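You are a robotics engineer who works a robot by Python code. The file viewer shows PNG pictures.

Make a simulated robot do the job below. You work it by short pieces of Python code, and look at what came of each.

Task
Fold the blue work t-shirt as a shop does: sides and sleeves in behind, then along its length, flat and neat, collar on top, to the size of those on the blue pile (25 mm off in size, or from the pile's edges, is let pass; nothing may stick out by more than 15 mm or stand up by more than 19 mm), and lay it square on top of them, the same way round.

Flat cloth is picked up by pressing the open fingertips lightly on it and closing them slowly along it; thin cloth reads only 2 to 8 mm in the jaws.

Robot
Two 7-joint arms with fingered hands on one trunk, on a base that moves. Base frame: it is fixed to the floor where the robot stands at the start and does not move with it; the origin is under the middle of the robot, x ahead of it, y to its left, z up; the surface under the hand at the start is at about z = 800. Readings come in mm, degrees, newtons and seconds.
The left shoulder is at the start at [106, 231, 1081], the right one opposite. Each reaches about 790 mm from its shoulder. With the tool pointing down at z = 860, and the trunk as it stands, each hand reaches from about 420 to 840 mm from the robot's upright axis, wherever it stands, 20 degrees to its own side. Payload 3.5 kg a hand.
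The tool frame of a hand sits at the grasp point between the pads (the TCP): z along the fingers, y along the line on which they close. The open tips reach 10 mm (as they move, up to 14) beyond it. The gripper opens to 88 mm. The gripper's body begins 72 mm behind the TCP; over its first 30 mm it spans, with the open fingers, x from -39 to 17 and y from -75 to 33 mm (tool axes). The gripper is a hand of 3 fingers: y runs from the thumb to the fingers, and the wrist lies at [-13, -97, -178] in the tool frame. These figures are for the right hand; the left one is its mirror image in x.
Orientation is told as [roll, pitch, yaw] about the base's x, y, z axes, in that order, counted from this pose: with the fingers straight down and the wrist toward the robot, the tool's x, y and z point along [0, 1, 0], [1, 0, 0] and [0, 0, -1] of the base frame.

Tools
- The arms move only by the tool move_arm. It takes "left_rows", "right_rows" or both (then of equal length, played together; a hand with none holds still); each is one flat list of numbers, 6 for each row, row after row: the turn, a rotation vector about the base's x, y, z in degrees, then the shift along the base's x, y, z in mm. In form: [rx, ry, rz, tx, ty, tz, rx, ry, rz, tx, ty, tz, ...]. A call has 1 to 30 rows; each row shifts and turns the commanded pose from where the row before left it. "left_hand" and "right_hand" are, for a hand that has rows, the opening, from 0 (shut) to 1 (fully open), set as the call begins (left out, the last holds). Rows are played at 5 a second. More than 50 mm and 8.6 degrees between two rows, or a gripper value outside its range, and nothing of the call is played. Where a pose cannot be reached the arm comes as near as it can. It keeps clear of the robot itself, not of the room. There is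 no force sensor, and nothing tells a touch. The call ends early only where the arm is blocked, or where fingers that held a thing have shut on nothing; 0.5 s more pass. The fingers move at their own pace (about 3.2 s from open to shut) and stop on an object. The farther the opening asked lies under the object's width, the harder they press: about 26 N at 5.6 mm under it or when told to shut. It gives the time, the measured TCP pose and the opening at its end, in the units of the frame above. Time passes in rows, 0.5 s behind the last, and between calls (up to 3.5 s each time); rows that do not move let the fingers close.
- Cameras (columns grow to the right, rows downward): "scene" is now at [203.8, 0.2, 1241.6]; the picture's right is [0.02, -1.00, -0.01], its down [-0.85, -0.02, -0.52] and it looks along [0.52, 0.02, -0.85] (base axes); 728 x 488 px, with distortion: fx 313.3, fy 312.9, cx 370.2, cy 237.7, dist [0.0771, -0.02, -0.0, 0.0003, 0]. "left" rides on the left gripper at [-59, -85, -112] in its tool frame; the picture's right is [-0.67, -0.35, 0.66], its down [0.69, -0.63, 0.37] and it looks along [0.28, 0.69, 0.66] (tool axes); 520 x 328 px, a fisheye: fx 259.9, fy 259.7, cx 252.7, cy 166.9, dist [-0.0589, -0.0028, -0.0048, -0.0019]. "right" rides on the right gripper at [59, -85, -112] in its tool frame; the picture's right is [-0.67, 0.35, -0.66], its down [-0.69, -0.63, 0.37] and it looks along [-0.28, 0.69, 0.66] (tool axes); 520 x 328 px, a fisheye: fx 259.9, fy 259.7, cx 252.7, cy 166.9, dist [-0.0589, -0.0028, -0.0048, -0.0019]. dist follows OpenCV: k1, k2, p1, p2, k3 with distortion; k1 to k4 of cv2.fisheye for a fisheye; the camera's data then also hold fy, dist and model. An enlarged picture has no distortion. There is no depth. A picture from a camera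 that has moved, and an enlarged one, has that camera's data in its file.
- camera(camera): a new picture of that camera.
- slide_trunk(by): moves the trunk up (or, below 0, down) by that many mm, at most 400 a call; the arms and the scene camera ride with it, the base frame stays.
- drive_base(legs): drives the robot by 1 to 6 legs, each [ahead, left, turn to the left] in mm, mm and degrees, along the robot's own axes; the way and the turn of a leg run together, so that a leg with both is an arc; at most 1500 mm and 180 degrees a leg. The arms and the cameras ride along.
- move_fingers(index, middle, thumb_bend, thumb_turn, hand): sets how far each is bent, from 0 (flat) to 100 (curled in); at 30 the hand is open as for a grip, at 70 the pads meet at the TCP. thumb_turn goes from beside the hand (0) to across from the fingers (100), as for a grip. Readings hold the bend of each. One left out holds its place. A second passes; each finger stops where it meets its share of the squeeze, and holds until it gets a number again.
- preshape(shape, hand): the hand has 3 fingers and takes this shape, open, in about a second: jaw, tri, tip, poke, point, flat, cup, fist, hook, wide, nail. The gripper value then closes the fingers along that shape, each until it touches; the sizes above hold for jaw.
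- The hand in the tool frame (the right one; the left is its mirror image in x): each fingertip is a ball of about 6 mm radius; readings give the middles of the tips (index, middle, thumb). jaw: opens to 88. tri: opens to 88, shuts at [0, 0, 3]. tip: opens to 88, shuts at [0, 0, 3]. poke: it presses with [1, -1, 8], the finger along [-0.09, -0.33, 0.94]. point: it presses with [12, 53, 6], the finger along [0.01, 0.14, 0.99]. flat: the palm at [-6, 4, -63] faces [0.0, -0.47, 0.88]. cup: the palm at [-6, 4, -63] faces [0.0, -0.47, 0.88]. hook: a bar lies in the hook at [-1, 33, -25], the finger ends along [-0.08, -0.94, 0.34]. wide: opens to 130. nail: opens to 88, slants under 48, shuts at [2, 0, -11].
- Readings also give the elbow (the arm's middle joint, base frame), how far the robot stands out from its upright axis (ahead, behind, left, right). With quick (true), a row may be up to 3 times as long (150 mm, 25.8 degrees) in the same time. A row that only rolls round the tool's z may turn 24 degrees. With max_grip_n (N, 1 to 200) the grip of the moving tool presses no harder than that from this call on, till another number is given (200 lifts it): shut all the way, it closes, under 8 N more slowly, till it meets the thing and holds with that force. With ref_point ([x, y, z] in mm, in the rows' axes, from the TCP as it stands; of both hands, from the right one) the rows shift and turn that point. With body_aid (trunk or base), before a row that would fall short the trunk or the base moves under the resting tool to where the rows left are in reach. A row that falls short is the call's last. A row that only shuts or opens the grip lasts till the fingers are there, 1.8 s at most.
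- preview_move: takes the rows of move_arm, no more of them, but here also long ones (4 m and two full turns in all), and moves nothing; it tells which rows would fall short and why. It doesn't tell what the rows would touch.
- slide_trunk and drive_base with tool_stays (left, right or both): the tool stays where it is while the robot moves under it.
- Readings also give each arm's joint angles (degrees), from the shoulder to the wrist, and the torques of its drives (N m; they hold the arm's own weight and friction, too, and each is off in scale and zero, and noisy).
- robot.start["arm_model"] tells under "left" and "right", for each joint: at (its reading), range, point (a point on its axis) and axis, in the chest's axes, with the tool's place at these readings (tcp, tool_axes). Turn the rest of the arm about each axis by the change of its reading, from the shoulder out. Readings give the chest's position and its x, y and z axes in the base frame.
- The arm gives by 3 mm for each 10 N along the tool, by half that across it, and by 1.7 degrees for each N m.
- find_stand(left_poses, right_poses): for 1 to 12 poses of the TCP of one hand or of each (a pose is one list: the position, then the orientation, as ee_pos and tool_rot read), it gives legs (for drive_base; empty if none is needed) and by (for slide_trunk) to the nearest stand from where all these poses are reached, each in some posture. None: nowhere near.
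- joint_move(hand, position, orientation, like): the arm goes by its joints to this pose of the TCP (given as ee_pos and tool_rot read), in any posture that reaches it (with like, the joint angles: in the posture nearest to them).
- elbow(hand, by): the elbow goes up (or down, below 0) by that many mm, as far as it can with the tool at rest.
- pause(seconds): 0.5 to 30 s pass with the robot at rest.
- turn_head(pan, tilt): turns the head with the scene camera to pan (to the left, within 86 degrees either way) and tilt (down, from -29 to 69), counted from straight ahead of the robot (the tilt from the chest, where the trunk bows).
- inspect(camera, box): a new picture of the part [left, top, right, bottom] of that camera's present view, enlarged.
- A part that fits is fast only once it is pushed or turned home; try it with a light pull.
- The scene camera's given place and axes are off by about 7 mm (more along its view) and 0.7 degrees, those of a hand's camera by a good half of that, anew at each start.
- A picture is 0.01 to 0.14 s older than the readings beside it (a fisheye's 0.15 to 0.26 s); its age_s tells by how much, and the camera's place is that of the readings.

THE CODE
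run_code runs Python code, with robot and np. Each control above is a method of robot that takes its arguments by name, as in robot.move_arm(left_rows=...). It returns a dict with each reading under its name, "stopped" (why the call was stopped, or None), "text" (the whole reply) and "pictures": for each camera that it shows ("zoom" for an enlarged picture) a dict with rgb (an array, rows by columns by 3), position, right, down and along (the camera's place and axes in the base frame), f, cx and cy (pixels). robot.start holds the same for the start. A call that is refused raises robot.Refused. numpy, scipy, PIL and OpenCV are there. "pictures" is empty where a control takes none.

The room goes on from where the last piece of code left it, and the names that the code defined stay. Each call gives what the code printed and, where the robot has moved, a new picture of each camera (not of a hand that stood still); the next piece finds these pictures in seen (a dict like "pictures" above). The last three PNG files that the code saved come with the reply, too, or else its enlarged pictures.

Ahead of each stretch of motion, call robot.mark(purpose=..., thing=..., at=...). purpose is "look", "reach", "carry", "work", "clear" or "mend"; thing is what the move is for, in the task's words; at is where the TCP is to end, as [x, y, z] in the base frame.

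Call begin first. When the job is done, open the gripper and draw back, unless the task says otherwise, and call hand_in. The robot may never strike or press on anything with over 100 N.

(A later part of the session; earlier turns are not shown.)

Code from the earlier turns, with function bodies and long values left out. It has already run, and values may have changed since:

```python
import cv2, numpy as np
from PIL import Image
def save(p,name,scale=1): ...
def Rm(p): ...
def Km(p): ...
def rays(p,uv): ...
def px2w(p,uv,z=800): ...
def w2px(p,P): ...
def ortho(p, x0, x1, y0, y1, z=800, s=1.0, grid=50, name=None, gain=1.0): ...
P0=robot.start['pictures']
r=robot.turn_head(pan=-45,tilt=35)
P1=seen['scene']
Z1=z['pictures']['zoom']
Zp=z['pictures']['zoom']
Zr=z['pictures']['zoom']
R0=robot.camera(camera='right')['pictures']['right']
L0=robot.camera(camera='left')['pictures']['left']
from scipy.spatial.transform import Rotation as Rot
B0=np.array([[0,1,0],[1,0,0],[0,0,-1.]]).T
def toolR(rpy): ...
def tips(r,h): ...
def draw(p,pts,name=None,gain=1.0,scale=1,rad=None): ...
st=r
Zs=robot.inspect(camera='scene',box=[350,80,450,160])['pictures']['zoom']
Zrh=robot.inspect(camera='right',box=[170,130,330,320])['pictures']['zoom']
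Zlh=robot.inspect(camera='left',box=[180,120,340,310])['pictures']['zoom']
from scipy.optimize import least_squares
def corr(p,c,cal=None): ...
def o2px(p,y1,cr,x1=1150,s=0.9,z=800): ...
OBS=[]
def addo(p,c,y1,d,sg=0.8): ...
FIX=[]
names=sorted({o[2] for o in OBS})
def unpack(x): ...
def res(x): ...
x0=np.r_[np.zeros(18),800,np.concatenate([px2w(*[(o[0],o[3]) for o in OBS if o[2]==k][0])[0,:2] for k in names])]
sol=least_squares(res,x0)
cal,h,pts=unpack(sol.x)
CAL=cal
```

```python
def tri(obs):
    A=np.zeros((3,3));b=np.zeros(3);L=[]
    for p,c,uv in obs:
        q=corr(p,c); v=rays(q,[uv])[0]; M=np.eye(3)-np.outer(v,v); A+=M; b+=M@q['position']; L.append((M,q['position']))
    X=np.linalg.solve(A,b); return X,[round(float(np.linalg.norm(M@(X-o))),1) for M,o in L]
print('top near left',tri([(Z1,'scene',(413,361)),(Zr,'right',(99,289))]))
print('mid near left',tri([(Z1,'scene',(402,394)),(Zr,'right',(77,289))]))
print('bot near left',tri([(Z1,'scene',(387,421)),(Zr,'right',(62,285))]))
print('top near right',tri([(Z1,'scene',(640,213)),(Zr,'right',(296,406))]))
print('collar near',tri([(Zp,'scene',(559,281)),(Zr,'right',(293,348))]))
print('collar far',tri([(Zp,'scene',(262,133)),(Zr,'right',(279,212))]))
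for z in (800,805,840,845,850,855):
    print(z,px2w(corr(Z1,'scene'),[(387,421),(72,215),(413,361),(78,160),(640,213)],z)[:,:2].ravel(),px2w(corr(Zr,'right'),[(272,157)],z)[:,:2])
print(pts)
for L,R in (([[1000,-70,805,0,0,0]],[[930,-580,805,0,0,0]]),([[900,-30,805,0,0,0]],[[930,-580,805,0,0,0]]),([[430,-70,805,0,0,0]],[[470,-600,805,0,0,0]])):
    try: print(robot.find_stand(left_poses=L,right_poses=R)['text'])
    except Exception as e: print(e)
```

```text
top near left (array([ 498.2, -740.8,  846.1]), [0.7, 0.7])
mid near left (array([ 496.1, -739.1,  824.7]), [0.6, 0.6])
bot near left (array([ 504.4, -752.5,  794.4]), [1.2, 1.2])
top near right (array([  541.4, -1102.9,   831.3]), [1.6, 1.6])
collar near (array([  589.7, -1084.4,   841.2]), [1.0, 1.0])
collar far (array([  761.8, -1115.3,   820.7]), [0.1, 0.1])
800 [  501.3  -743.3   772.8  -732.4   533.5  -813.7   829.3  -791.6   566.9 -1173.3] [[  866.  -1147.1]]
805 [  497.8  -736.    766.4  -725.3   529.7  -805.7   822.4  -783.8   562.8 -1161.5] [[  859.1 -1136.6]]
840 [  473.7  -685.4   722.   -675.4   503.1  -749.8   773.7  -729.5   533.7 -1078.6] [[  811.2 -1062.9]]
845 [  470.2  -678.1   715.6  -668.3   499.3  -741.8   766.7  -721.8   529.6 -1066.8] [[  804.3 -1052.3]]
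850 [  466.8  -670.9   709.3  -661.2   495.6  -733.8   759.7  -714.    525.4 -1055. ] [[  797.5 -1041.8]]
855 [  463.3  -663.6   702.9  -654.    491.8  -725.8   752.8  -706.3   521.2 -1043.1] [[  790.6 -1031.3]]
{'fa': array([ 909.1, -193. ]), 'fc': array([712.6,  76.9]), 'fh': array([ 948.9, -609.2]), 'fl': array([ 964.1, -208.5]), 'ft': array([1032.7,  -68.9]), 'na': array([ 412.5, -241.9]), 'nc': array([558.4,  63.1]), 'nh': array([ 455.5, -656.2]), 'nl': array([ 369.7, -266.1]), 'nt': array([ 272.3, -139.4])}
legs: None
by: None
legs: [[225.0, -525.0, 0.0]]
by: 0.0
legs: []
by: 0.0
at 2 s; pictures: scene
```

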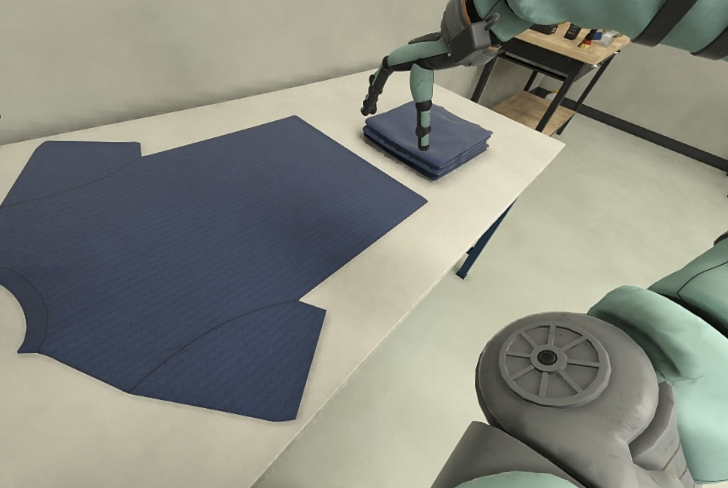

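```python
TH=np.radians(5.6); O=np.array([635.5,70.]); EU=np.array([np.cos(TH),np.sin(TH)]); EV=np.array([np.sin(TH),-np.cos(TH)])
def W(u,v,z=None):
    p=O+u*EU+v*EV
    return p if z is None else np.r_[p,z]
def UV(p):
    d=np.array(p)[...,:2]-O; return np.stack([d@EU,d@EV],-1)
for k,p in pts.items(): print(k,UV(p))
print('table',UV(px2w(corr(P0['scene'],'scene'),[(114,409),(400,383),(727,361),(220,46)],801)),UV(px2w(corr(P1,'scene'),[(565,145),(251,487)],801)))
print('pile',UV(np.array([[498,-741],[766,-722],[530,-1068],[804,-1055],[590,-1084]])))
for x in (750,800,850,900,950,1000,1050):
    for pitch in (0,-25):
        t=robot.find_stand(left_poses=[[x,230,805,0,pitch,0]],right_poses=[[x,-230,805,0,pitch,0]])
        print(x,pitch,t['legs'],t['by'])
for x in (800,880,950):
    print(robot.preview_move(right_rows=[0,0,0,x-412,150,805-1081])['text'])
```

```text
fa [246.6 288.5]
fc [77.4  0.6]
fh [245.7 706.5]
fl [299.9 309.3]
ft [381.8 177. ]
na [-252.3  288.7]
nc [-77.4  -0.6]
nh [-250.   705.1]
nl [-297.3  308.6]
nt [-381.9  173. ]
table [[-394.9 -275.8]
 [-398.2   73.7]
 [-395.7  492.9]
 [ 403.3 -277.9]] [[-398.9 1399.5]
 [-397.3   99.2]]
pile [[-216.   793.7]
 [  52.6  801. ]
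 [-216.  1122.3]
 [  57.9 1136.1]
 [-157.9 1144.1]]
750 0 [[150.0, 0.0, 0.0]] 0.0
750 -25 [] -100.0
800 0 [[150.0, 0.0, 0.0]] 0.0
800 -25 [[150.0, 0.0, 0.0]] 0.0
850 0 [[150.0, 0.0, 0.0]] 0.0
850 -25 [[150.0, 0.0, 0.0]] 0.0
900 0 [[150.0, 0.0, 0.0]] 0.0
900 -25 [[150.0, 0.0, 0.0]] 0.0
950 0 None None
950 -25 [[150.0, 0.0, 0.0]] 0.0
1000 0 None None
1000 -25 None None
1050 0 None None
1050 -25 None None
right hand would fall short: row 1 (row 1: the arm is stretched; short by 14.0 mm and 0.0 degrees; the last pose is in reach with the trunk moved by -100.0 mm; with body_aid the robot looks for a place from which the rows are in reach)
right fingertips at the last pose, as now bent (base frame): [[848.0, -229.0, 805.0], [849.0, -243.0, 804.0], [749.0, -234.0, 806.0]]
right hand would fall short: row 1 (row 1: the arm is stretched; short by 106.0 mm and 0.0 degrees; no clear posture reaches the last pose from here; it does with the base 100.0 mm ahead and 0.0 to the left and the trunk moved by -150.0; with body_aid the robot looks for a place from which the rows are in reach)
right fingertips at the last pose, as now bent (base frame): [[928.0, -229.0, 805.0], [929.0, -243.0, 804.0], [829.0, -234.0, 806.0]]
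right hand would fall short: row 1 (row 1: the arm is stretched; short by 183.0 mm and 0.0 degrees; no clear posture reaches the last pose from here; it does with the base 200.0 mm ahead and 0.0 to the left and the trunk moved by -150.0; with body_aid the robot looks for a place from which the rows are in reach)
right fingertips at the last pose, as now bent (base frame): [[998.0, -229.0, 805.0], [999.0, -243.0, 804.0], [899.0, -234.0, 806.0]]
at 2 s; pictures: scene
```

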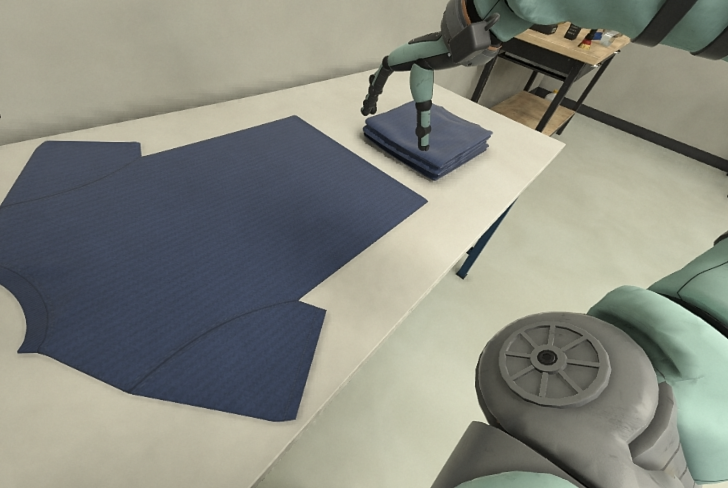

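```python
AM=robot.start['arm_model']
def fk(h,q):
    m=AM[h]; R=np.eye(3); t=np.zeros(3); J=[]
    for i in range(7):
        a=np.array(m['axis'][i]); a=a/np.linalg.norm(a); p=np.array(m['point'][i])
        J.append(R@p+t)
        Ri=Rot.from_rotvec(a*np.radians(q[i]-m['at'][i])).as_matrix()
        t=t+R@(p-Ri@p); R=R@Ri
    return R@np.array(m['tcp'])+t, R@np.array(m['tool_axes']).T, np.array(J)
CH0=(np.array(st['chest position'])-[-1.3,2.4,0],np.array(st['chest axes']).T)
def chest_at(u,v,head=5.6,ch=None):
    ch=ch or CH0
    Rz=Rot.from_euler('z',head,degrees=True).as_matrix()
    return W(u,v,0)+Rz@ch[0], Rz@ch[1]
def ik(h,pos,rpy,ch,q0,w=0.02):
    c,Rc=ch; pt=Rc.T@(np.array(pos)-c); Rt=Rc.T@toolR(rpy); rg=np.array(AM[h]['range']); q0=np.clip(q0,rg[:,0]+3.1,rg[:,1]-3.1)
    def f(q):
        p,R,J=fk(h,q); return np.r_[p-pt,np.degrees(Rot.from_matrix(R@Rt.T).as_rotvec())*3,w*(q-q0)]
    s=least_squares(f,q0,bounds=(rg[:,0]+3,rg[:,1]-3),max_nfev=40)
    p,R,J=fk(h,s.x)
    return s.x,float(np.linalg.norm(s.fun[:6])),c+Rc@J[3]
qL=np.array(st['left_joint angles']); qR=np.array(st['right_joint angles'])
for (bu,bv) in ((-660,570),(-680,520),(-680,470)):
    ch=chest_at(bu,bv); print('stand',bu,bv)
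    for h,q,path in (('left',qL,[(-200,185,950,-20),(-352,185,815,0),(-250,185,950,0),(-130,185,1000,0),(0,185,950,0),(70,185,830,0)]),('right',qR,[(-220,690,950,0),(-220,690,815,0),(-130,690,880,0),(-60,690,830,0)])):
        for u,v,z,yw in path:
            q,e,el=ik(h,W(u,v,z),[0,0,5.6+yw],ch,q); print(h,u,v,z,q,round(e,1),UV(el),round(el[2]))
```

```text
stand -660 570
left -200 185 950 [  35.9   45.6   32.3  119.7  128.6 -156.3   64.7] 0.0 [-432.4  125.9] 880
left -352 185 815 [-63.   81.   46.9 141.   63.3 -42.3  55.9] 14.7 [-676.6   47.8] 1110
left -250 185 950 [-54.   94.4  72.9 130.6  99.  -67.6  58.9] 0.0 [-601.5   39.2] 1133
left -130 185 1000 [-53.5 116.8  74.9 102.6 109.4 -66.4  50.9] 0.0 [-494.3   67.1] 1173
left 0 185 950 [-63.  143.   68.   66.3 121.4 -50.7  29.9] 0.0 [-379.9  140.5] 1167
left 70 185 830 [-63.  144.   48.4  76.3  92.7 -15.   47.5] 83.6 [-378.1  138.8] 1159
right -220 690 950 [-59.6 144.   89.7 131.9  94.8 -86.2 118.4] 10.5 [-379.9  993.2] 1186
right -220 690 815 [-63.  144.   64.6 134.2  58.2 -59.9 124.9] 46.6 [-376.3 1001.2] 1165
right -130 690 880 [-63.  144.   74.9 119.6  72.9 -57.1 105.5] 46.1 [-376.1  998.6] 1169
right -60 690 830 [-63.  144.   65.5 111.6  59.9 -38.3 102.5] 93.2 [-376.2 1000.9] 1165
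stand -680 520
left -200 185 950 [  40.    45.2   22.3  121.8  120.4 -149.6   67.1] 0.0 [-432.    85.1] 886
left -352 185 815 [-63.   96.8  47.6 141.   58.2 -44.2  75.3] 27.8 [-616.9  -10.9] 1132
left -250 185 950 [-49.4 104.3  69.5 132.1  95.5 -69.3  72.3] 0.0 [-572.4   -4.5] 1149
left -130 185 1000 [-50.8 124.7  72.6 102.2 107.4 -66.   59.2] 0.0 [-480.6   37.5] 1186
left 0 185 950 [-63.  144.   70.8  72.8 110.1 -47.2  41.8] 17.8 [-396.1   95.2] 1168
left 70 185 830 [-63.  144.   52.4  80.5  77.9 -16.8  63.6] 105.9 [-397.5   90.1] 1160
right -220 690 950 [-29.3 144.   53.7 129.8  93.6 -63.1 108. ] 0.1 [-441.1  930.1] 1252
right -220 690 815 [-63.  144.   61.9 129.9  59.  -61.1 122. ] 19.1 [-396.5  951.9] 1164
right -130 690 880 [-63.  144.   72.9 113.5  76.2 -57.2  98.7] 23.4 [-396.1  949.1] 1169
right -60 690 830 [-63.  144.   63.  106.   62.6 -36.   96.1] 75.6 [-396.4  951.6] 1164
stand -680 470
left -200 185 950 [  42.3   48.1   12.4  126.2  115.  -141.4   72. ] 0.0 [-423.1   30.6] 900
left -352 185 815 [-63.  111.   50.1 141.   60.2 -48.6  89.5] 44.7 [-544.1  -49.6] 1148
left -250 185 950 [-46.2 112.5  68.2 135.5  93.7 -72.   85.8] 0.0 [-534.9  -41.4] 1167
left -130 185 1000 [-48.7 130.1  72.1 105.2 105.4 -67.4  69. ] 0.0 [-459.9    5.1] 1196
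left 0 185 950 [-63.  144.   73.7  80.4 100.6 -47.   53.9] 29.6 [-396.1   45.8] 1169
left 70 185 830 [-63.  144.   55.7  85.2  69.8 -19.3  73.9] 116.7 [-397.1   41.1] 1161
right -220 690 950 [-10.1 144.   28.2 132.1  91.2 -46.8  98.3] 0.0 [-482.8  880.8] 1281
right -220 690 815 [-54.3 144.   48.9 129.6  55.6 -56.9 123.8] 0.0 [-403.5  898.6] 1184
right -130 690 880 [-57.8 144.   64.7 110.2  80.1 -55.4  93.8] 0.0 [-399.8  896.7] 1180
right -60 690 830 [-63.  144.   60.5 101.8  66.8 -35.3  89.9] 50.8 [-396.6  902.3] 1163
at 2 s; pictures: none, as the robot has not moved
```

```python
import time
def fkf(h,q):
    m=AMn[h]; R=np.eye(3); t=np.zeros(3); P=np.zeros((7,3)); A=np.zeros((7,3))
    for i in range(7):
        a=m['a'][i]; p=m['p'][i]; K=m['K'][i]; th=np.radians(q[i]-m['at'][i])
        P[i]=R@p+t; A[i]=R@a
        Ri=np.eye(3)+np.sin(th)*K+(1-np.cos(th))*m['K2'][i]
        t=t+R@(p-Ri@p); R=R@Ri
    return R@m['tcp']+t,R@m['T'],P,A
AMn={}
for h in AM:
    a=np.array(AM[h]['axis']); a/=np.linalg.norm(a,axis=1)[:,None]
    K=np.array([[[0,-v[2],v[1]],[v[2],0,-v[0]],[-v[1],v[0],0]] for v in a])
    AMn[h]=dict(a=a,p=np.array(AM[h]['point']),K=K,K2=K@K,at=np.array(AM[h]['at']),tcp=np.array(AM[h]['tcp']),T=np.array(AM[h]['tool_axes']).T,rg=np.array(AM[h]['range']))
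def ik2(h,pos,rpy,ch,q,n=60,null=0.15):
    c,Rc=ch; pt=Rc.T@(np.array(pos)-c); Rt=Rc.T@toolR(rpy); rg=AMn[h]['rg']; q=np.array(q,float); mid=rg.mean(1); hw=(rg[:,1]-rg[:,0])/2
    for it in range(n):
        p,R,P,A=fkf(h,q); e=np.r_[pt-p,200*cv2.Rodrigues(Rt@R.T)[0].ravel()]
        J=np.vstack([np.cross(A,p-P).T,200*A.T]); Ji=J.T@np.linalg.inv(J@J.T+100*np.eye(6))
        dq=np.degrees(Ji@e)
        if it<n-12:
            g=-((q-mid)/hw)**5*hw*null; dq+=g-Ji@(J@g)
        dq*=min(1,15/max(abs(dq).max(),1e-9)); q=np.clip(q+dq,rg[:,0]+1,rg[:,1]-1)
    return q,float(np.linalg.norm(e)),c+Rc@P[3],float(np.min(np.r_[q-rg[:,0],rg[:,1]-q]))
for (bu,bv) in ((-660,570),(-680,500),(-700,440)):
    ch=chest_at(bu,bv); print('stand',bu,bv)
    for h,q,path in (('left',qL,[(-100,300,1100,0),(-250,185,950,0),(-352,185,815,0),(-250,185,950,0),(-130,185,1000,0),(0,185,950,0),(70,185,830,0)]),('right',qR,[(-220,800,1000,0),(-220,690,950,0),(-220,690,815,0),(-130,690,880,0),(-60,690,830,0)])):
        for u,v,z,yw in path:
            q,e,el,mg=ik2(h,W(u,v,z),[0,0,5.6+yw],ch,q); print(h,u,v,z,q,round(e,1),UV(el),round(el[2]),round(mg))
```

```text
stand -660 570
left -100 300 1100 [111.1  84.3 -65.5 102.9 116.8 -98.7  76.4] 0.0 [-394.5  103. ] 1180 41
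left -250 185 950 [ 81.  128.6 -70.1 136.7  99.2 -51.2  53.9] 0.0 [-606.3   66.5] 1192 7
left -352 185 815 [ 60.  133.4 -94.2 143.   17.3 -28.  100.3] 69.6 [-615.5   80.1] 1214 1
left -250 185 950 [ 67.8 130.6 -59.4 136.3  99.8 -45.4  52.6] 0.0 [-604.4   77.1] 1213 8
left -130 185 1000 [ 70.2 102.7 -43.2 110.1 108.3 -75.1  55.3] 0.0 [-485.6   52.2] 1143 34
left 0 185 950 [ 74.9  73.9 -42.7  79.1  95.7 -81.   45.4] 0.0 [-367.5   98.2] 1066 65
left 70 185 830 [ 71.4  52.  -35.3  50.6  79.2 -68.8  26.2] 0.0 [-313.8  167.4] 993 49
right -220 800 1000 [-12.2 128.7  44.5 132.6 106.7 -69.   91.9] 0.0 [-485.9 1037.2] 1238 11
right -220 690 950 [-38.6 146.   68.7 130.7  96.5 -74.6 119.6] 22.4 [-400.3  972.9] 1239 1
right -220 690 815 [-65.  146.   70.1 130.7  67.2 -79.7 136.4] 85.3 [-368.   993.7] 1160 1
right -130 690 880 [-59.8 146.   73.1 113.   81.6 -68.9 111.8] 84.7 [-371.9  987.9] 1180 1
right -60 690 830 [-65.  146.   71.8  97.9  75.8 -59.5 104.5] 163.8 [-368.   993.3] 1161 1
stand -680 500
left -100 300 1100 [ 116.8   73.   -70.6   99.1  114.7 -100.    84.7] 0.0 [-371.4   75.2] 1193 45
left -250 185 950 [ 79.4 114.7 -59.7 140.6  94.4 -66.4  77.8] 0.0 [-559.   -16.4] 1172 3
left -352 185 815 [ 52.5 124.4 -76.5 143.   30.9 -49.3 109.4] 146.5 [-591.6   -5.6] 1196 1
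left -250 185 950 [ 53.1 117.  -33.9 139.3  95.2 -62.2  77.2] 0.0 [-561.3   -9.7] 1187 5
left -130 185 1000 [ 79.7  90.5 -46.8 112.2 103.6 -87.1  71.2] 0.0 [-447.7   -2.8] 1122 32
left 0 185 950 [ 82.5  67.  -49.9  79.3  92.  -82.9  55. ] 0.0 [-354.1   58.3] 1069 65
left 70 185 830 [ 77.1  46.1 -42.6  49.2  76.1 -68.2  34.5] 0.0 [-311.3  131.7] 999 47
right -220 800 1000 [  0.9 119.   27.2 127.4 107.6 -68.4  75.5] 0.0 [-533.4  999.8] 1204 17
right -220 690 950 [-29.1 139.8  52.5 130.6  93.  -63.1 104.6] 0.0 [-451.8  928.2] 1244 7
right -220 690 815 [-58.5 146.   55.9 128.9  59.3 -62.7 126.4] 13.0 [-392.9  921.8] 1175 1
right -130 690 880 [-53.4 146.   60.9 110.   80.7 -54.8  99.3] 28.1 [-397.5  915.9] 1193 1
right -60 690 830 [-65.  146.   67.1  91.9  77.9 -48.8  90.5] 113.2 [-388.2  924.5] 1159 1
stand -700 440
left -100 300 1100 [ 119.3   62.1  -72.3   92.2  112.9 -101.2   89.2] 0.0 [-357.4   62.2] 1199 51
left -250 185 950 [ 89.3  98.8 -63.9 140.2  94.2 -82.4  95. ] 0.0 [-500.6  -69.6] 1148 4
left -352 185 815 [ 33.7 102.8 -44.1 143.   52.  -77.9 114.3] 138.4 [-548.7  -89.4] 1110 1
left -250 185 950 [ 72.   95.9 -43.9 139.5  96.7 -88.4  95.5] 0.0 [-495.7  -73.5] 1124 4
left -130 185 1000 [ 94.7  82.1 -61.7 110.6 101.1 -88.9  80.5] 0.0 [-422.2  -34.1] 1134 33
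left 0 185 950 [ 89.5  59.6 -56.8  75.4  90.  -83.   60.7] 0.0 [-344.2   34.8] 1077 69
left 70 185 830 [ 83.   37.8 -46.4  40.9  73.4 -66.7  37.1] 0.0 [-309.5  120.1] 1008 39
right -220 800 1000 [ 41.5 111.9 -15.  121.8 109.4 -70.5  62.2] 0.0 [-563.8  959.4] 1171 22
right -220 690 950 [ 79.4  90.4 -51.7 133.7  95.4 -89.8  95.1] 0.0 [-466.5  947.8] 1118 10
right -220 690 815 [ 55.5  80.  -51.8 132.4  66.4 -83.1  97.6] 0.0 [-461.   948.3] 1031 12
right -130 690 880 [ 74.4  75.6 -56.8 114.1  80.7 -82.1  85. ] 0.0 [-413.4  921.2] 1062 30
right -60 690 830 [ 72.6  63.3 -57.1  94.3  73.9 -75.1  73.4] 0.0 [-378.3  885.5] 1019 50
at 2 s; pictures: none, as the robot has not moved
```

```python
qL0=np.array([80,85,-55,110,95,-75,65.]); qR0=qL0.copy()
def chk(h,path,ch,q=None):
    q=qL0 if q is None else q
    for u,v,z,rpy in path:
        q,e,el,mg=ik2(h,W(u,v,z),rpy,ch,q); print(' ',h,u,v,z,rpy,q,'err',round(e,1),'elb',UV(el),round(el[2]),'mg',round(mg))
for (bu,bv,hd) in ((-635,630,5.6),(-660,640,5.6),(-680,620,5.6)):
    ch=chest_at(bu,bv,hd); print('stand',bu,bv,hd)
    chk('left',[(-300,185,900,[0,0,5.6]),(-352,185,815,[0,0,5.6]),(-352,185,815,[0,0,-10]),(-310,185,900,[0,10,5.6]),(-130,185,1000,[0,15,5.6]),(60,185,835,[0,0,5.6]),(110,185,835,[0,0,15])],ch)
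    chk('right',[(-220,690,950,[0,0,5.6]),(-220,690,815,[0,0,5.6]),(-220,690,815,[0,0,30]),(-130,690,880,[0,15,5.6]),(-60,690,830,[0,15,5.6])],ch)
```

```text
stand -635 630 5.6
  left -300 185 900 [0, 0, 5.6] [ 69.1 144.5 -84.2 138.9  98.7 -23.4  24.3] err 0.0 elb [-641.1  168.1] 1229 mg 2
  left -352 185 815 [0, 0, 5.6] [  67.9  140.2 -107.3  141.6   18.   -11.1   82.3] err 0.0 elb [-630.3  153.6] 1215 mg 2
  left -352 185 815 [0, 0, -10] [ 57.3 138.2 -99.4 136.2  26.7   6.2  55.6] err 0.0 elb [-606.4  153.8] 1228 mg 8
  left -310 185 900 [0, 10, 5.6] [ 20.8 146.  -53.9 135.2   8.1  12.7 113.7] err 61.0 elb [-530.3  203.3] 1292 mg 1
  left -130 185 1000 [0, 15, 5.6] [ -5.9 146.   -6.7  89.8 -39.6  52.8 155.5] err 7.1 elb [-447.2  219.7] 1282 mg 1
  left 60 185 835 [0, 0, 5.6] [-65.  146.   29.9  46.5  -8.5  30.3 141.7] err 145.6 elb [-349.4  197.9] 1147 mg 1
  left 110 185 835 [0, 0, 15] [-65.  146.   22.8  36.7  -4.   31.5 154.4] err 244.8 elb [-351.4  195.2] 1145 mg 1
  right -220 690 950 [0, 0, 5.6] [128.7  54.9 -93.1 137.  101.2 -95.3 142.1] err 0.0 elb [-285.1  970.4] 1227 mg 7
  right -220 690 815 [0, 0, 5.6] [  91.2   45.5  -85.2  135.1   80.1 -116.3  150.3] err 0.0 elb [-246.3  976.5] 1044 mg 9
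  right -220 690 815 [0, 0, 30] [ 75.1  51.9 -70.1 137.   67.4 -99.5 107.4] err 0.0 elb [-282.9 1028.2] 992 mg 7
  right -130 690 880 [0, 15, 5.6] [106.6  50.3 -84.6 109.8 102.2 -91.5 112.9] err 0.0 elb [-249.8  976.3] 1127 mg 34
  right -60 690 830 [0, 15, 5.6] [ 94.6  42.5 -76.9  91.1  94.  -91.   99.2] err 0.0 elb [-238.2  956.5] 1059 mg 53
stand -660 640 5.6
  left -300 185 900 [0, 0, 5.6] [ 69.1 139.5 -82.  134.1  99.8 -25.6  25.6] err 0.0 elb [-645.9  163.8] 1221 mg 7
  left -352 185 815 [0, 0, 5.6] [  64.9  136.1 -101.2  137.7   24.6  -11.    79.9] err 0.0 elb [-633.4  154.2] 1212 mg 6
  left -352 185 815 [0, 0, -10] [ 50.6 134.6 -90.6 132.2  30.6   7.1  55.8] err 0.0 elb [-607.3  157.2] 1228 mg 12
  left -310 185 900 [0, 10, 5.6] [ 15.5 146.  -48.5 129.5   7.2  14.2 116.4] err 46.1 elb [-539.4  215.7] 1292 mg 1
  left -130 185 1000 [0, 15, 5.6] [-14.6 146.   -0.   80.9 -39.3  56.3 152.5] err 5.5 elb [-449.7  229.8] 1270 mg 1
  left 60 185 835 [0, 0, 5.6] [-65.  146.   28.4  35.9  -0.7  36.6 134.8] err 202.7 elb [-374.7  207.4] 1146 mg 1
  left 110 185 835 [0, 0, 15] [-65.  146.   22.5  26.5   1.8  37.2 149. ] err 296.4 elb [-376.4  205.2] 1145 mg 1
  right -220 690 950 [0, 0, 5.6] [125.8  53.3 -91.6 131.3 100.3 -95.5 137.8] err 0.0 elb [-301.3  976.1] 1215 mg 13
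  right -220 690 815 [0, 0, 5.6] [  89.9   44.3  -82.5  129.5   78.9 -113.7  144. ] err 0.0 elb [-270.7  982.9] 1037 mg 14
  right -220 690 815 [0, 0, 30] [ 76.7  50.3 -69.9 131.3  67.6 -95.9 103.3] err 0.0 elb [-301.2 1028.9] 995 mg 13
  right -130 690 880 [0, 15, 5.6] [105.1  47.  -82.6 102.7 102.3 -92.3 108.9] err 0.0 elb [-268.   972.6] 1116 mg 41
  right -60 690 830 [0, 15, 5.6] [ 93.7  38.  -74.   82.6  93.5 -91.7  94.3] err 0.0 elb [-258.3  946.3] 1049 mg 61
stand -680 620 5.6
  left -300 185 900 [0, 0, 5.6] [ 64.5 135.6 -74.6 134.9  91.6 -27.3  39.1] err 0.0 elb [-643.1  137. ] 1222 mg 9
  left -352 185 815 [0, 0, 5.6] [ 59.8 132.2 -93.1 139.5  23.4 -17.   88.8] err 0.0 elb [-630.6  127.4] 1211 mg 4
  left -352 185 815 [0, 0, -10] [ 50.1 131.9 -85.6 134.1  25.6   0.7  67.3] err 0.0 elb [-616.4  130.8] 1221 mg 10
  left -310 185 900 [0, 10, 5.6] [ 10.5 146.  -40.8 129.4  10.1  12.1 120.1] err 50.3 elb [-543.3  198.5] 1291 mg 1
  left -130 185 1000 [0, 15, 5.6] [-20.  146.    7.9  77.8 -43.3  57.9 156.8] err 9.1 elb [-456.3  210.9] 1261 mg 1
  left 60 185 835 [0, 0, 5.6] [-65.  146.   28.9  34.5  -2.   36.2 138.3] err 234.2 elb [-394.6  187.6] 1146 mg 1
  left 110 185 835 [0, 0, 15] [-65.  146.   22.2  26.1   0.7  36.4 152.8] err 325.1 elb [-396.5  185.1] 1145 mg 1
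  right -220 690 950 [0, 0, 5.6] [120.8  57.6 -88.6 130.   98.5 -96.1 131.9] err 0.0 elb [-323.9  981.7] 1196 mg 14
  right -220 690 815 [0, 0, 5.6] [  85.    48.2  -77.5  128.3   76.1 -111.2  135.7] err 0.0 elb [-303.5  988.1] 1023 mg 16
  right -220 690 815 [0, 0, 30] [ 74.8  54.  -67.4 129.3  67.2 -90.6  96.2] err 0.0 elb [-332.5 1027.3] 997 mg 15
  right -130 690 880 [0, 15, 5.6] [102.3  48.8 -80.   99.7 101.8 -92.5 103.5] err 0.0 elb [-291.2  964.9] 1106 mg 44
  right -60 690 830 [0, 15, 5.6] [ 91.9  38.6 -71.1  78.5  92.8 -91.3  88.5] err 0.0 elb [-280.3  931.8] 1042 mg 62
at 2 s; pictures: none, as the robot has not moved
```

```python
for (bu,bv,hd) in ((-790,450,5.6),(-770,480,5.6)):
    ch=chest_at(bu,bv,hd); print('stand',bu,bv,hd)
    chk('left',[(-300,185,900,[0,0,-5.6]),(-350,180,815,[0,0,-5.6]),(-300,185,900,[0,0,-5.6]),(-130,185,1000,[0,0,0]),(-90,185,990,[0,10,0])],ch)
    chk('right',[(-225,680,950,[0,0,50]),(-225,680,815,[0,0,50]),(-130,665,880,[0,0,50])],ch)
    ch=chest_at(bu+210,bv,hd)
    chk('left',[(-90,185,990,[0,10,0]),(55,185,830,[0,25,10]),(100,185,850,[0,25,10])],ch)
    chk('right',[(-115,665,880,[0,0,50]),(-60,665,830,[0,20,70])],ch)
```

```text
stand -790 450 5.6
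  left -300 185 900 [0, 0, -5.6] [ 69.1  93.7 -53.3 130.3  85.1 -68.8  73. ] err 0.0 elb [-578.1  -63.7] 1108 mg 14
  left -350 180 815 [0, 0, -5.6] [ 45.3  92.9 -47.  137.9  62.4 -63.2  81.4] err 0.0 elb [-603.8  -75.6] 1072 mg 6
  left -300 185 900 [0, 0, -5.6] [ 62.4  91.9 -45.2 130.   86.1 -72.   72.7] err 0.0 elb [-577.9  -65.3] 1094 mg 14
  left -130 185 1000 [0, 0, 0] [ 90.5  67.7 -53.2  84.8  99.  -88.3  58.5] err 0.0 elb [-459.1   15.6] 1099 mg 59
  left -90 185 990 [0, 10, 0] [  95.1   52.5  -49.3   57.4  102.4 -100.4   48.4] err 0.0 elb [-412.8   81.6] 1093 mg 55
  right -225 680 950 [0, 0, 50] [ 73.6  75.4 -42.7 103.3 113.5 -77.1  21.9] err 0.0 elb [-504.5  932. ] 1066 mg 41
  right -225 680 815 [0, 0, 50] [ 56.9  67.9 -42.6 102.2  95.7 -64.   14.9] err 0.0 elb [-515.4  928.9] 992 mg 42
  right -130 665 880 [0, 0, 50] [ 70.4  51.2 -33.6  76.3 101.1 -83.6   9.1] err 0.0 elb [-444.5  856.2] 988 mg 63
  left -90 185 990 [0, 10, 0] [ 98.3  92.  -66.  120.7 115.6 -90.   75.8] err 0.0 elb [-346.6  -44.4] 1154 mg 23
  left 55 185 830 [0, 25, 10] [ 82.4  54.9 -60.4  68.7 105.2 -96.2  64.3] err 0.0 elb [-220.1   54.3] 1035 mg 59
  left 100 185 850 [0, 25, 10] [  85.6   43.2  -49.    47.3   99.  -102.8   54.9] err 0.0 elb [-192.8  109.1] 1030 mg 45
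  right -115 665 880 [0, 0, 50] [ 65.4  89.  -51.6 129.   96.2 -56.5  32.2] err 0.0 elb [-353.8  965.3] 1086 mg 15
  right -60 665 830 [0, 20, 70] [ 76.1  66.8 -60.1 102.2 113.7 -85.3  11.1] err 0.0 elb [-262.2  903.1] 1041 mg 42
stand -770 480 5.6
  left -300 185 900 [0, 0, -5.6] [ 62.  102.3 -49.4 132.6  85.7 -60.5  66.9] err 0.0 elb [-597.1  -41.4] 1130 mg 11
  left -350 180 815 [0, 0, -5.6] [ 36.8 102.4 -43.5 139.5  58.2 -51.7  79.2] err 0.0 elb [-615.   -48.8] 1110 mg 5
  left -300 185 900 [0, 0, -5.6] [ 49.7 100.  -35.3 132.   87.1 -64.   66.6] err 0.0 elb [-597.5  -44.3] 1115 mg 12
  left -130 185 1000 [0, 0, 0] [ 86.   73.2 -49.3  89.2 100.7 -88.2  56.9] err 0.0 elb [-462.3   22.4] 1097 mg 55
  left -90 185 990 [0, 10, 0] [ 92.7  59.6 -50.5  64.5 106.  -99.6  48.8] err 0.0 elb [-412.4   78.8] 1094 mg 58
  right -225 680 950 [0, 0, 50] [ 77.8  76.4 -48.2 109.8 110.5 -73.8  28.8] err 0.0 elb [-482.3  960.2] 1079 mg 34
  right -225 680 815 [0, 0, 50] [ 61.7  69.8 -50.7 108.7  90.5 -59.9  23.8] err 0.0 elb [-489.1  958.8] 1008 mg 35
  right -130 665 880 [0, 0, 50] [ 72.5  54.6 -41.8  84.1 100.6 -77.9  15.9] err 0.0 elb [-426.8  895.2] 1002 mg 60
  left -90 185 990 [0, 10, 0] [ 91.9  99.2 -60.4 123.4 117.3 -87.9  70.5] err 0.0 elb [-362.6  -28.6] 1154 mg 21
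  left 55 185 830 [0, 25, 10] [ 80.   61.5 -60.7  74.9 106.6 -94.4  63.5] err 0.0 elb [-220.5   55.4] 1041 mg 57
  left 100 185 850 [0, 25, 10] [  82.9   51.1  -52.3   56.5  103.6 -101.6   56.3] err 0.0 elb [-190.8  100.2] 1033 mg 54
  right -115 665 880 [0, 0, 50] [ 67.7  85.9 -52.9 134.4  90.5 -60.4  43.5] err 0.0 elb [-319.8  989.2] 1080 mg 10
  right -60 665 830 [0, 20, 70] [ 79.1  65.9 -63.9 107.5 111.3 -83.3  17.8] err 0.0 elb [-234.8  926.3] 1047 mg 37
at 2 s; pictures: none, as the robot has not moved
```

```python
t=robot.find_stand(left_poses=[[*W(-450,180,815),0,0,5],[*W(-450,250,815),0,0,5]],right_poses=[[*W(-450,680,815),0,0,5],[*W(-450,760,815),0,0,5]])
print(t['legs'],t['by'])
S=[st]
def upd(r):
    S[0]=r; return r
def leg_to(u,v,head):
    x,y,h=S[0]['robot x, y, heading']; d=W(u,v)-[x,y]; dh=head-h; a=np.radians(h+dh/2)
    k=1 if abs(dh)<1e-3 else np.radians(dh/2)/np.sin(np.radians(dh/2))
    return [float(k*(d[0]*np.cos(a)+d[1]*np.sin(a))),float(k*(-d[0]*np.sin(a)+d[1]*np.cos(a))),float(dh)]
def rep(r=None,hs=('left','right')):
    r=r or S[0]
    b=r['robot x, y, heading']
    print('t',r['clock'],'stopped',r['stopped'],'base',UV(b[:2]),b[2],'chest',r['chest position'][2])
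    for h in hs: print(' ',h,UV(r[h+'_ee_pos']),r[h+'_ee_pos'][2],r[h+'_tool_rot'],'w',r[h+'_gripper_width'],'q',r[h+'_joint angles'],'tq',r[h+'_joint torques'])
print(leg_to(-805,480,5.6))
```

```text
[[-75.0, -150.0, 0.0]] 100.0
[-141.30529587639387, -482.53128978154916, 5.6]
at 2 s; pictures: scene
```

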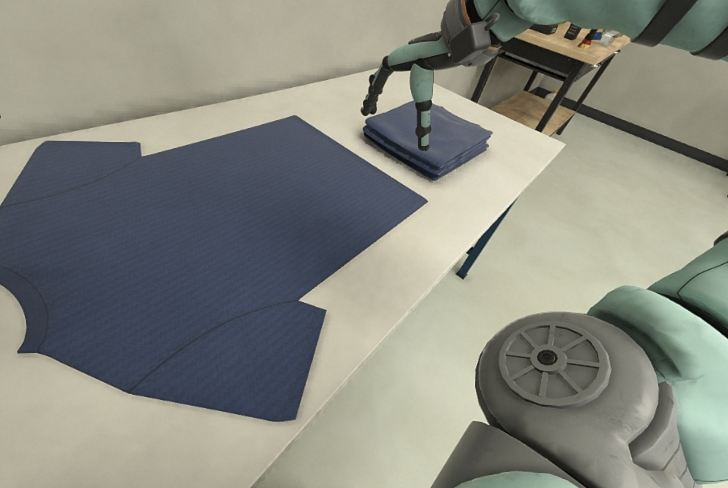

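```python
robot.mark(purpose='reach',thing='near sleeve and hem corner of the blue work t-shirt',at=W(-350,180,815).tolist())
r=upd(robot.drive_base(legs=[leg_to(-805,480,5.6)])); rep()
r=upd(robot.turn_head(pan=0,tilt=38)); rep()
```

```text
t 5.0 stopped None base [-799.5  486.8] 6.3 chest 1065.1
  left [-240.2  525.7] 1114.3 [0.2, 0.1, 6.4] w 87.7 q [123.0, 31.5, -62.0, 79.1, 114.3, -122.4, 113.6] tq [12.41, 5.28, 6.28, -1.37, -0.24, 0.0, 0.07]
  right [-382.4  865.3] 1081.0 [0.2, 0.1, 6.2] w 87.7 q [61.4, 138.0, -32.9, 123.2, 136.7, -63.2, 40.1] tq [1.77, 7.42, 3.24, -3.03, -0.18, 0.25, 0.05]
t 6.5 stopped None base [-799.5  486.8] 6.3 chest 1065.1
  left [-239.7  524.7] 1114.1 [0.1, 0.1, 6.4] w 87.7 q [123.0, 31.5, -62.0, 79.1, 114.3, -122.4, 113.6] tq [12.94, 4.54, 6.0, -1.6, -0.17, -0.08, 0.13]
  right [-382.   864.5] 1081.0 [0.2, 0.1, 6.3] w 87.7 q [61.3, 138.0, -32.9, 123.2, 136.7, -63.2, 40.1] tq [2.07, 7.91, 3.12, -3.1, -0.11, 0.33, 0.02]
at 6 s; pictures: scene, right, left
```

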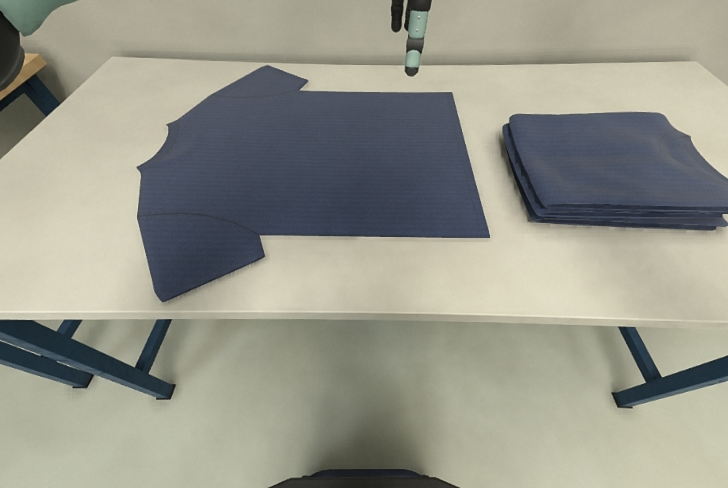

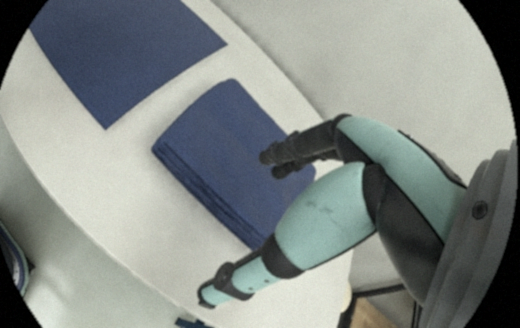

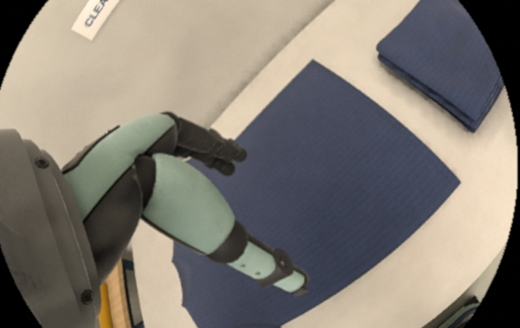

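```python
def top(p,c,u0=-450,u1=450,v0=-100,v1=1200,z=803,s=1.0,grid=50,name=None,gain=1.3,marks=None):
    q=corr(p,c)
    us=u1-np.arange(int((u1-u0)*s))/s; vs=v0+np.arange(int((v1-v0)*s))/s
    U,V=np.meshgrid(us,vs,indexing='ij')
    XY=O+U.reshape(-1,1)*EU+V.reshape(-1,1)*EV
    uv=w2px(q,np.c_[XY,np.full(len(XY),z)]).astype(np.float32)
    im=cv2.remap(np.asarray(p['rgb']).astype(np.uint8),uv[:,0].reshape(U.shape),uv[:,1].reshape(U.shape),cv2.INTER_CUBIC)
    im=(255*np.clip(im/255.,0,1)**(1/gain)).astype(np.uint8)
    if grid:
        ov=im.copy()
        for u in range(int(np.ceil(u0/grid))*grid,int(u1),grid):
            r_=int(round((u1-u)*s)); cv2.line(ov,(0,r_),(im.shape[1],r_),(255,255,0),1)
        for v in range(int(np.ceil(v0/grid))*grid,int(v1),grid):
            c_=int(round((v-v0)*s)); cv2.line(ov,(c_,0),(c_,im.shape[0]),(255,255,0),1)
        im=cv2.addWeighted(ov,0.2,im,0.8,0)
        for u in range(int(np.ceil(u0/grid))*grid,int(u1),grid): cv2.putText(im,str(u),(2,int((u1-u)*s)-2),0,0.4,(255,0,0),1)
        for v in range(int(np.ceil(v0/grid))*grid,int(v1),grid): cv2.putText(im,str(v),(int((v-v0)*s)-12,12),0,0.35,(255,0,0),1)
    if marks is not None:
        for m in marks: cv2.circle(im,(int(round((m[1]-v0)*s)),int(round((u1-m[0])*s))),3,(255,0,0),1)
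    if name: Image.fromarray(im).save(name)
    return im
P2=seen['scene']; R2=seen['right']; L2=seen['left']
mk=[UV(p) for p in pts.values()]
top(P2,'scene',name='a.png',marks=mk); top(R2,'right',name='b.png',marks=mk); top(L2,'left',name='c.png',marks=mk);
```

```text
at 6 s; pictures: a.png, b.png, c.png
```

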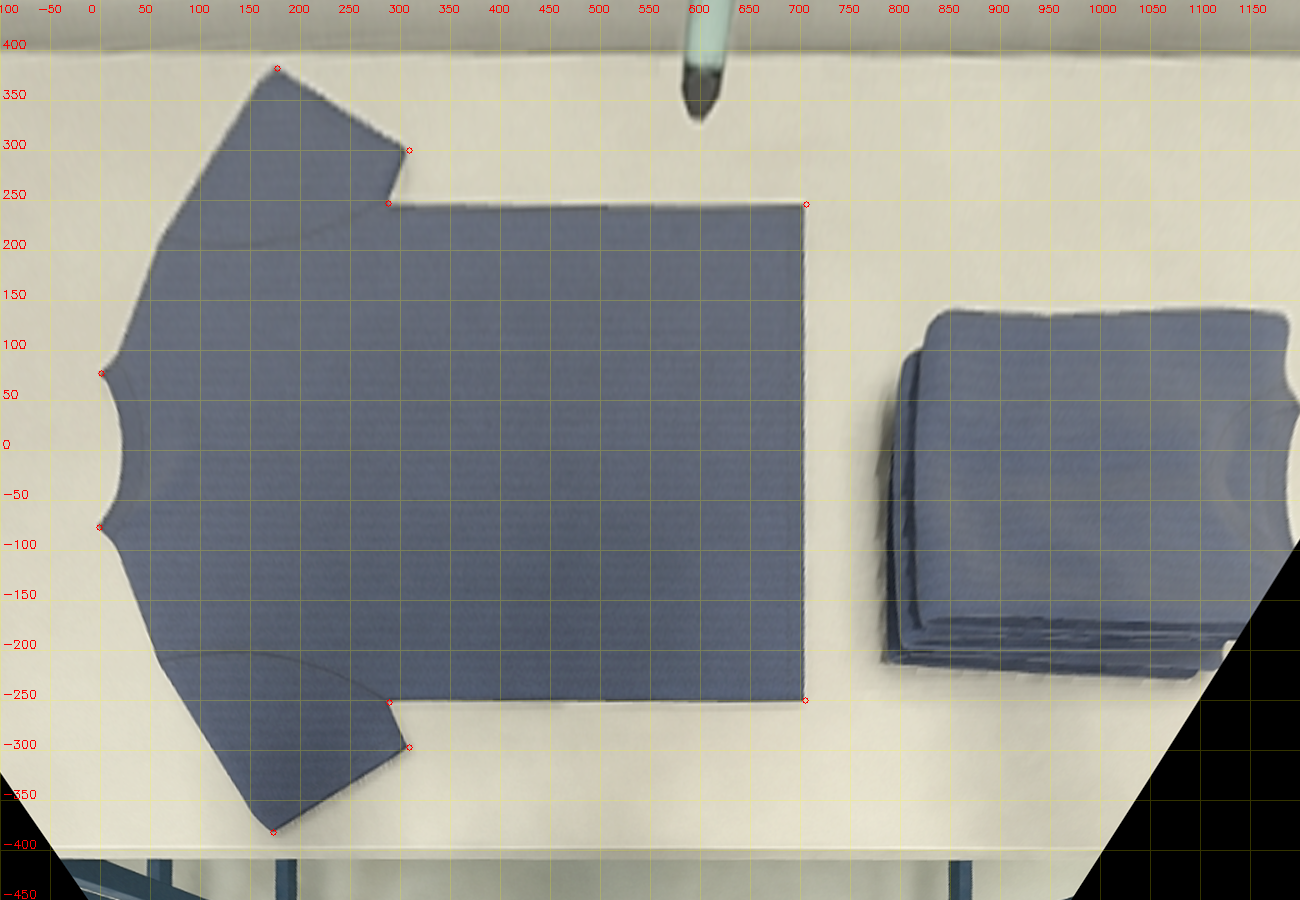

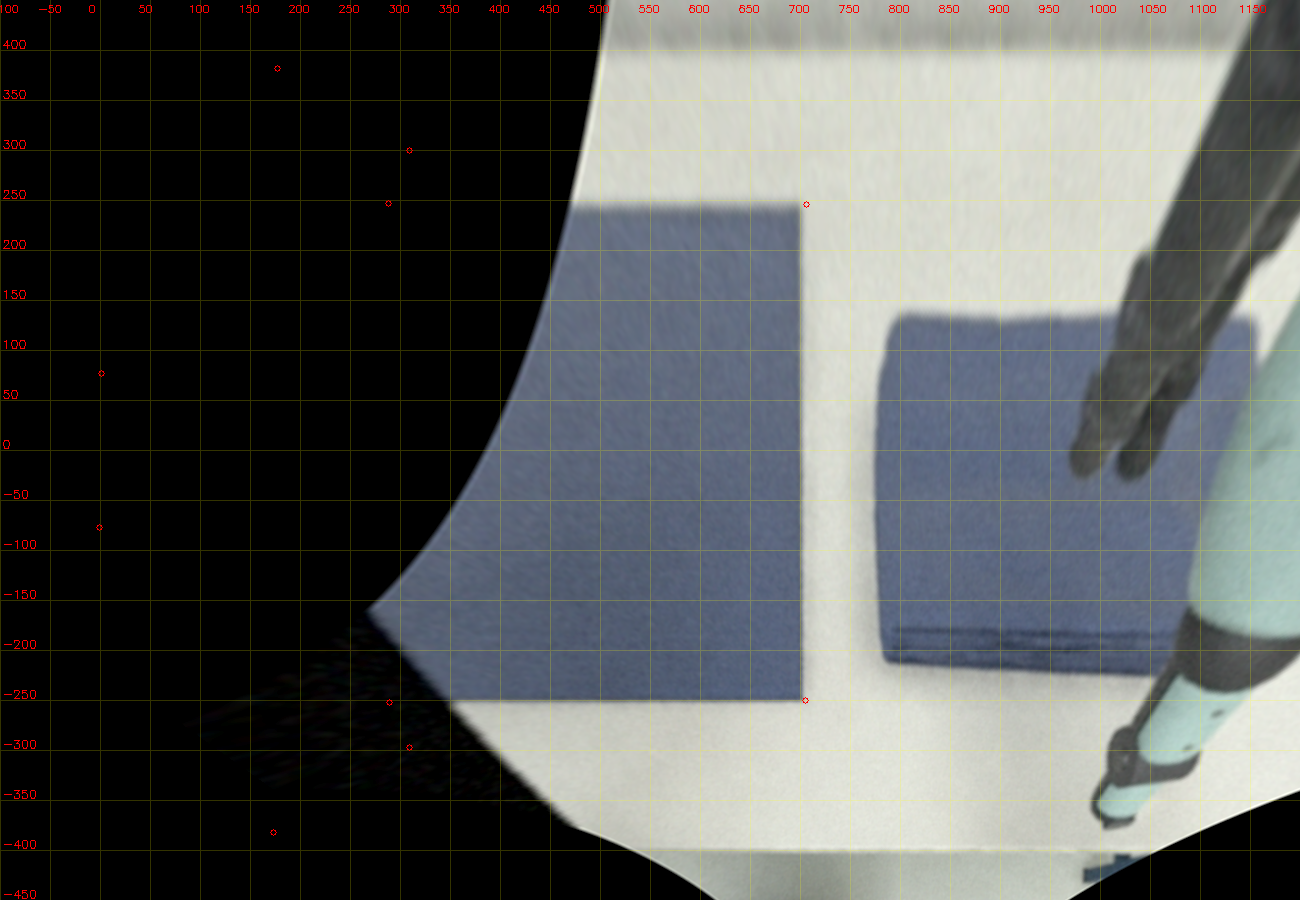

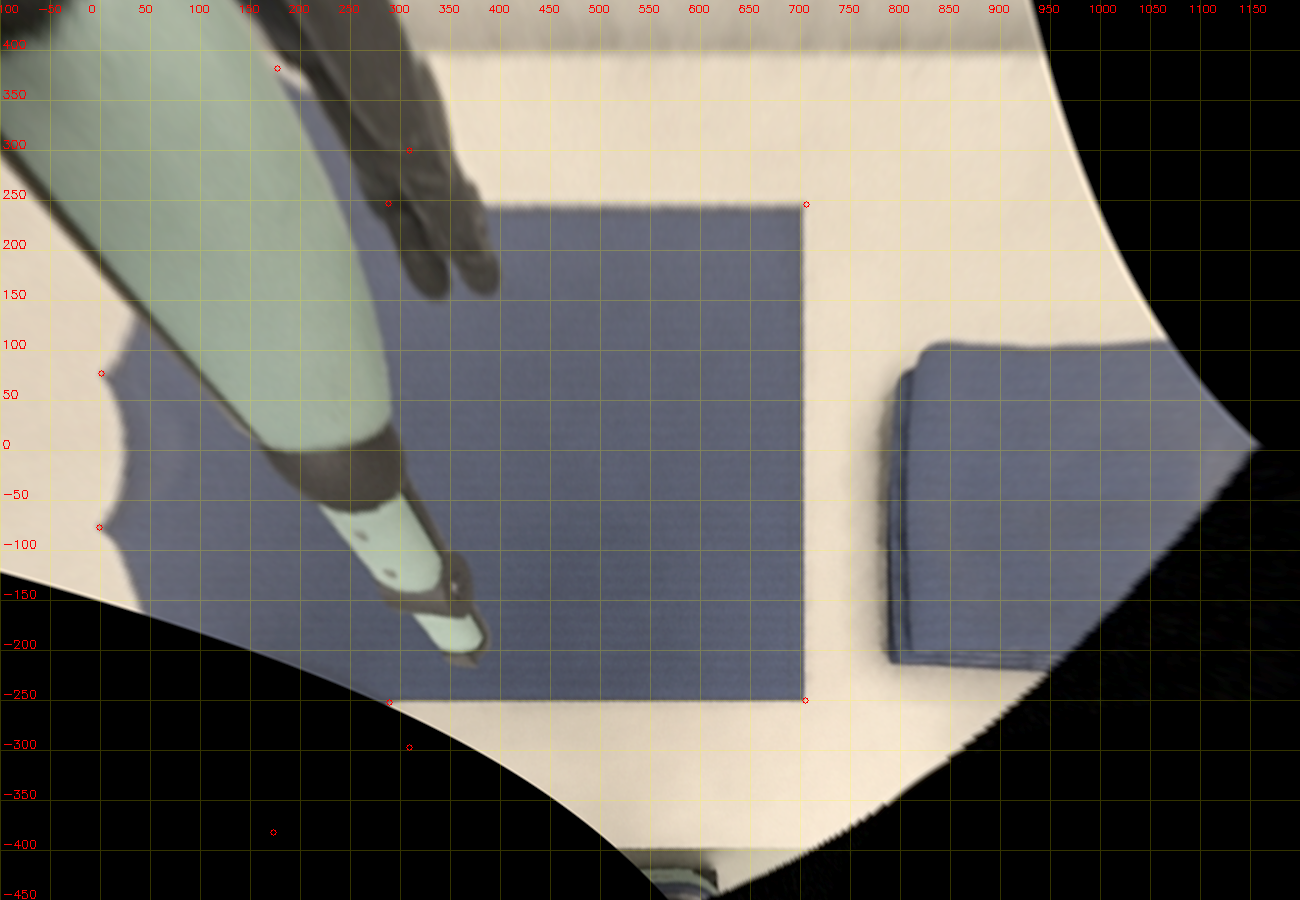

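```python
Zp2=robot.inspect(camera='scene',box=[490,95,728,250])['pictures']['zoom']; save(255*(Zp2['rgb']/255.)**0.7,'a.png',1.8)
ims=[top(p,c,-270,130,730,1200,z=841,s=1.4,gain=1.5) for p,c in ((P2,'scene'),(R2,'right'),(L2,'left'),(P1,'scene'))]
save(np.vstack([np.hstack(ims[:2]),np.hstack(ims[2:])]),'b.png')
Zp3=robot.inspect(camera='scene',box=[495,170,615,250])['pictures']['zoom']; save(255*(Zp3['rgb']/255.)**0.6,'c.png',1.5)
```

```text
at 6 s; pictures: a.png, b.png, c.png
```

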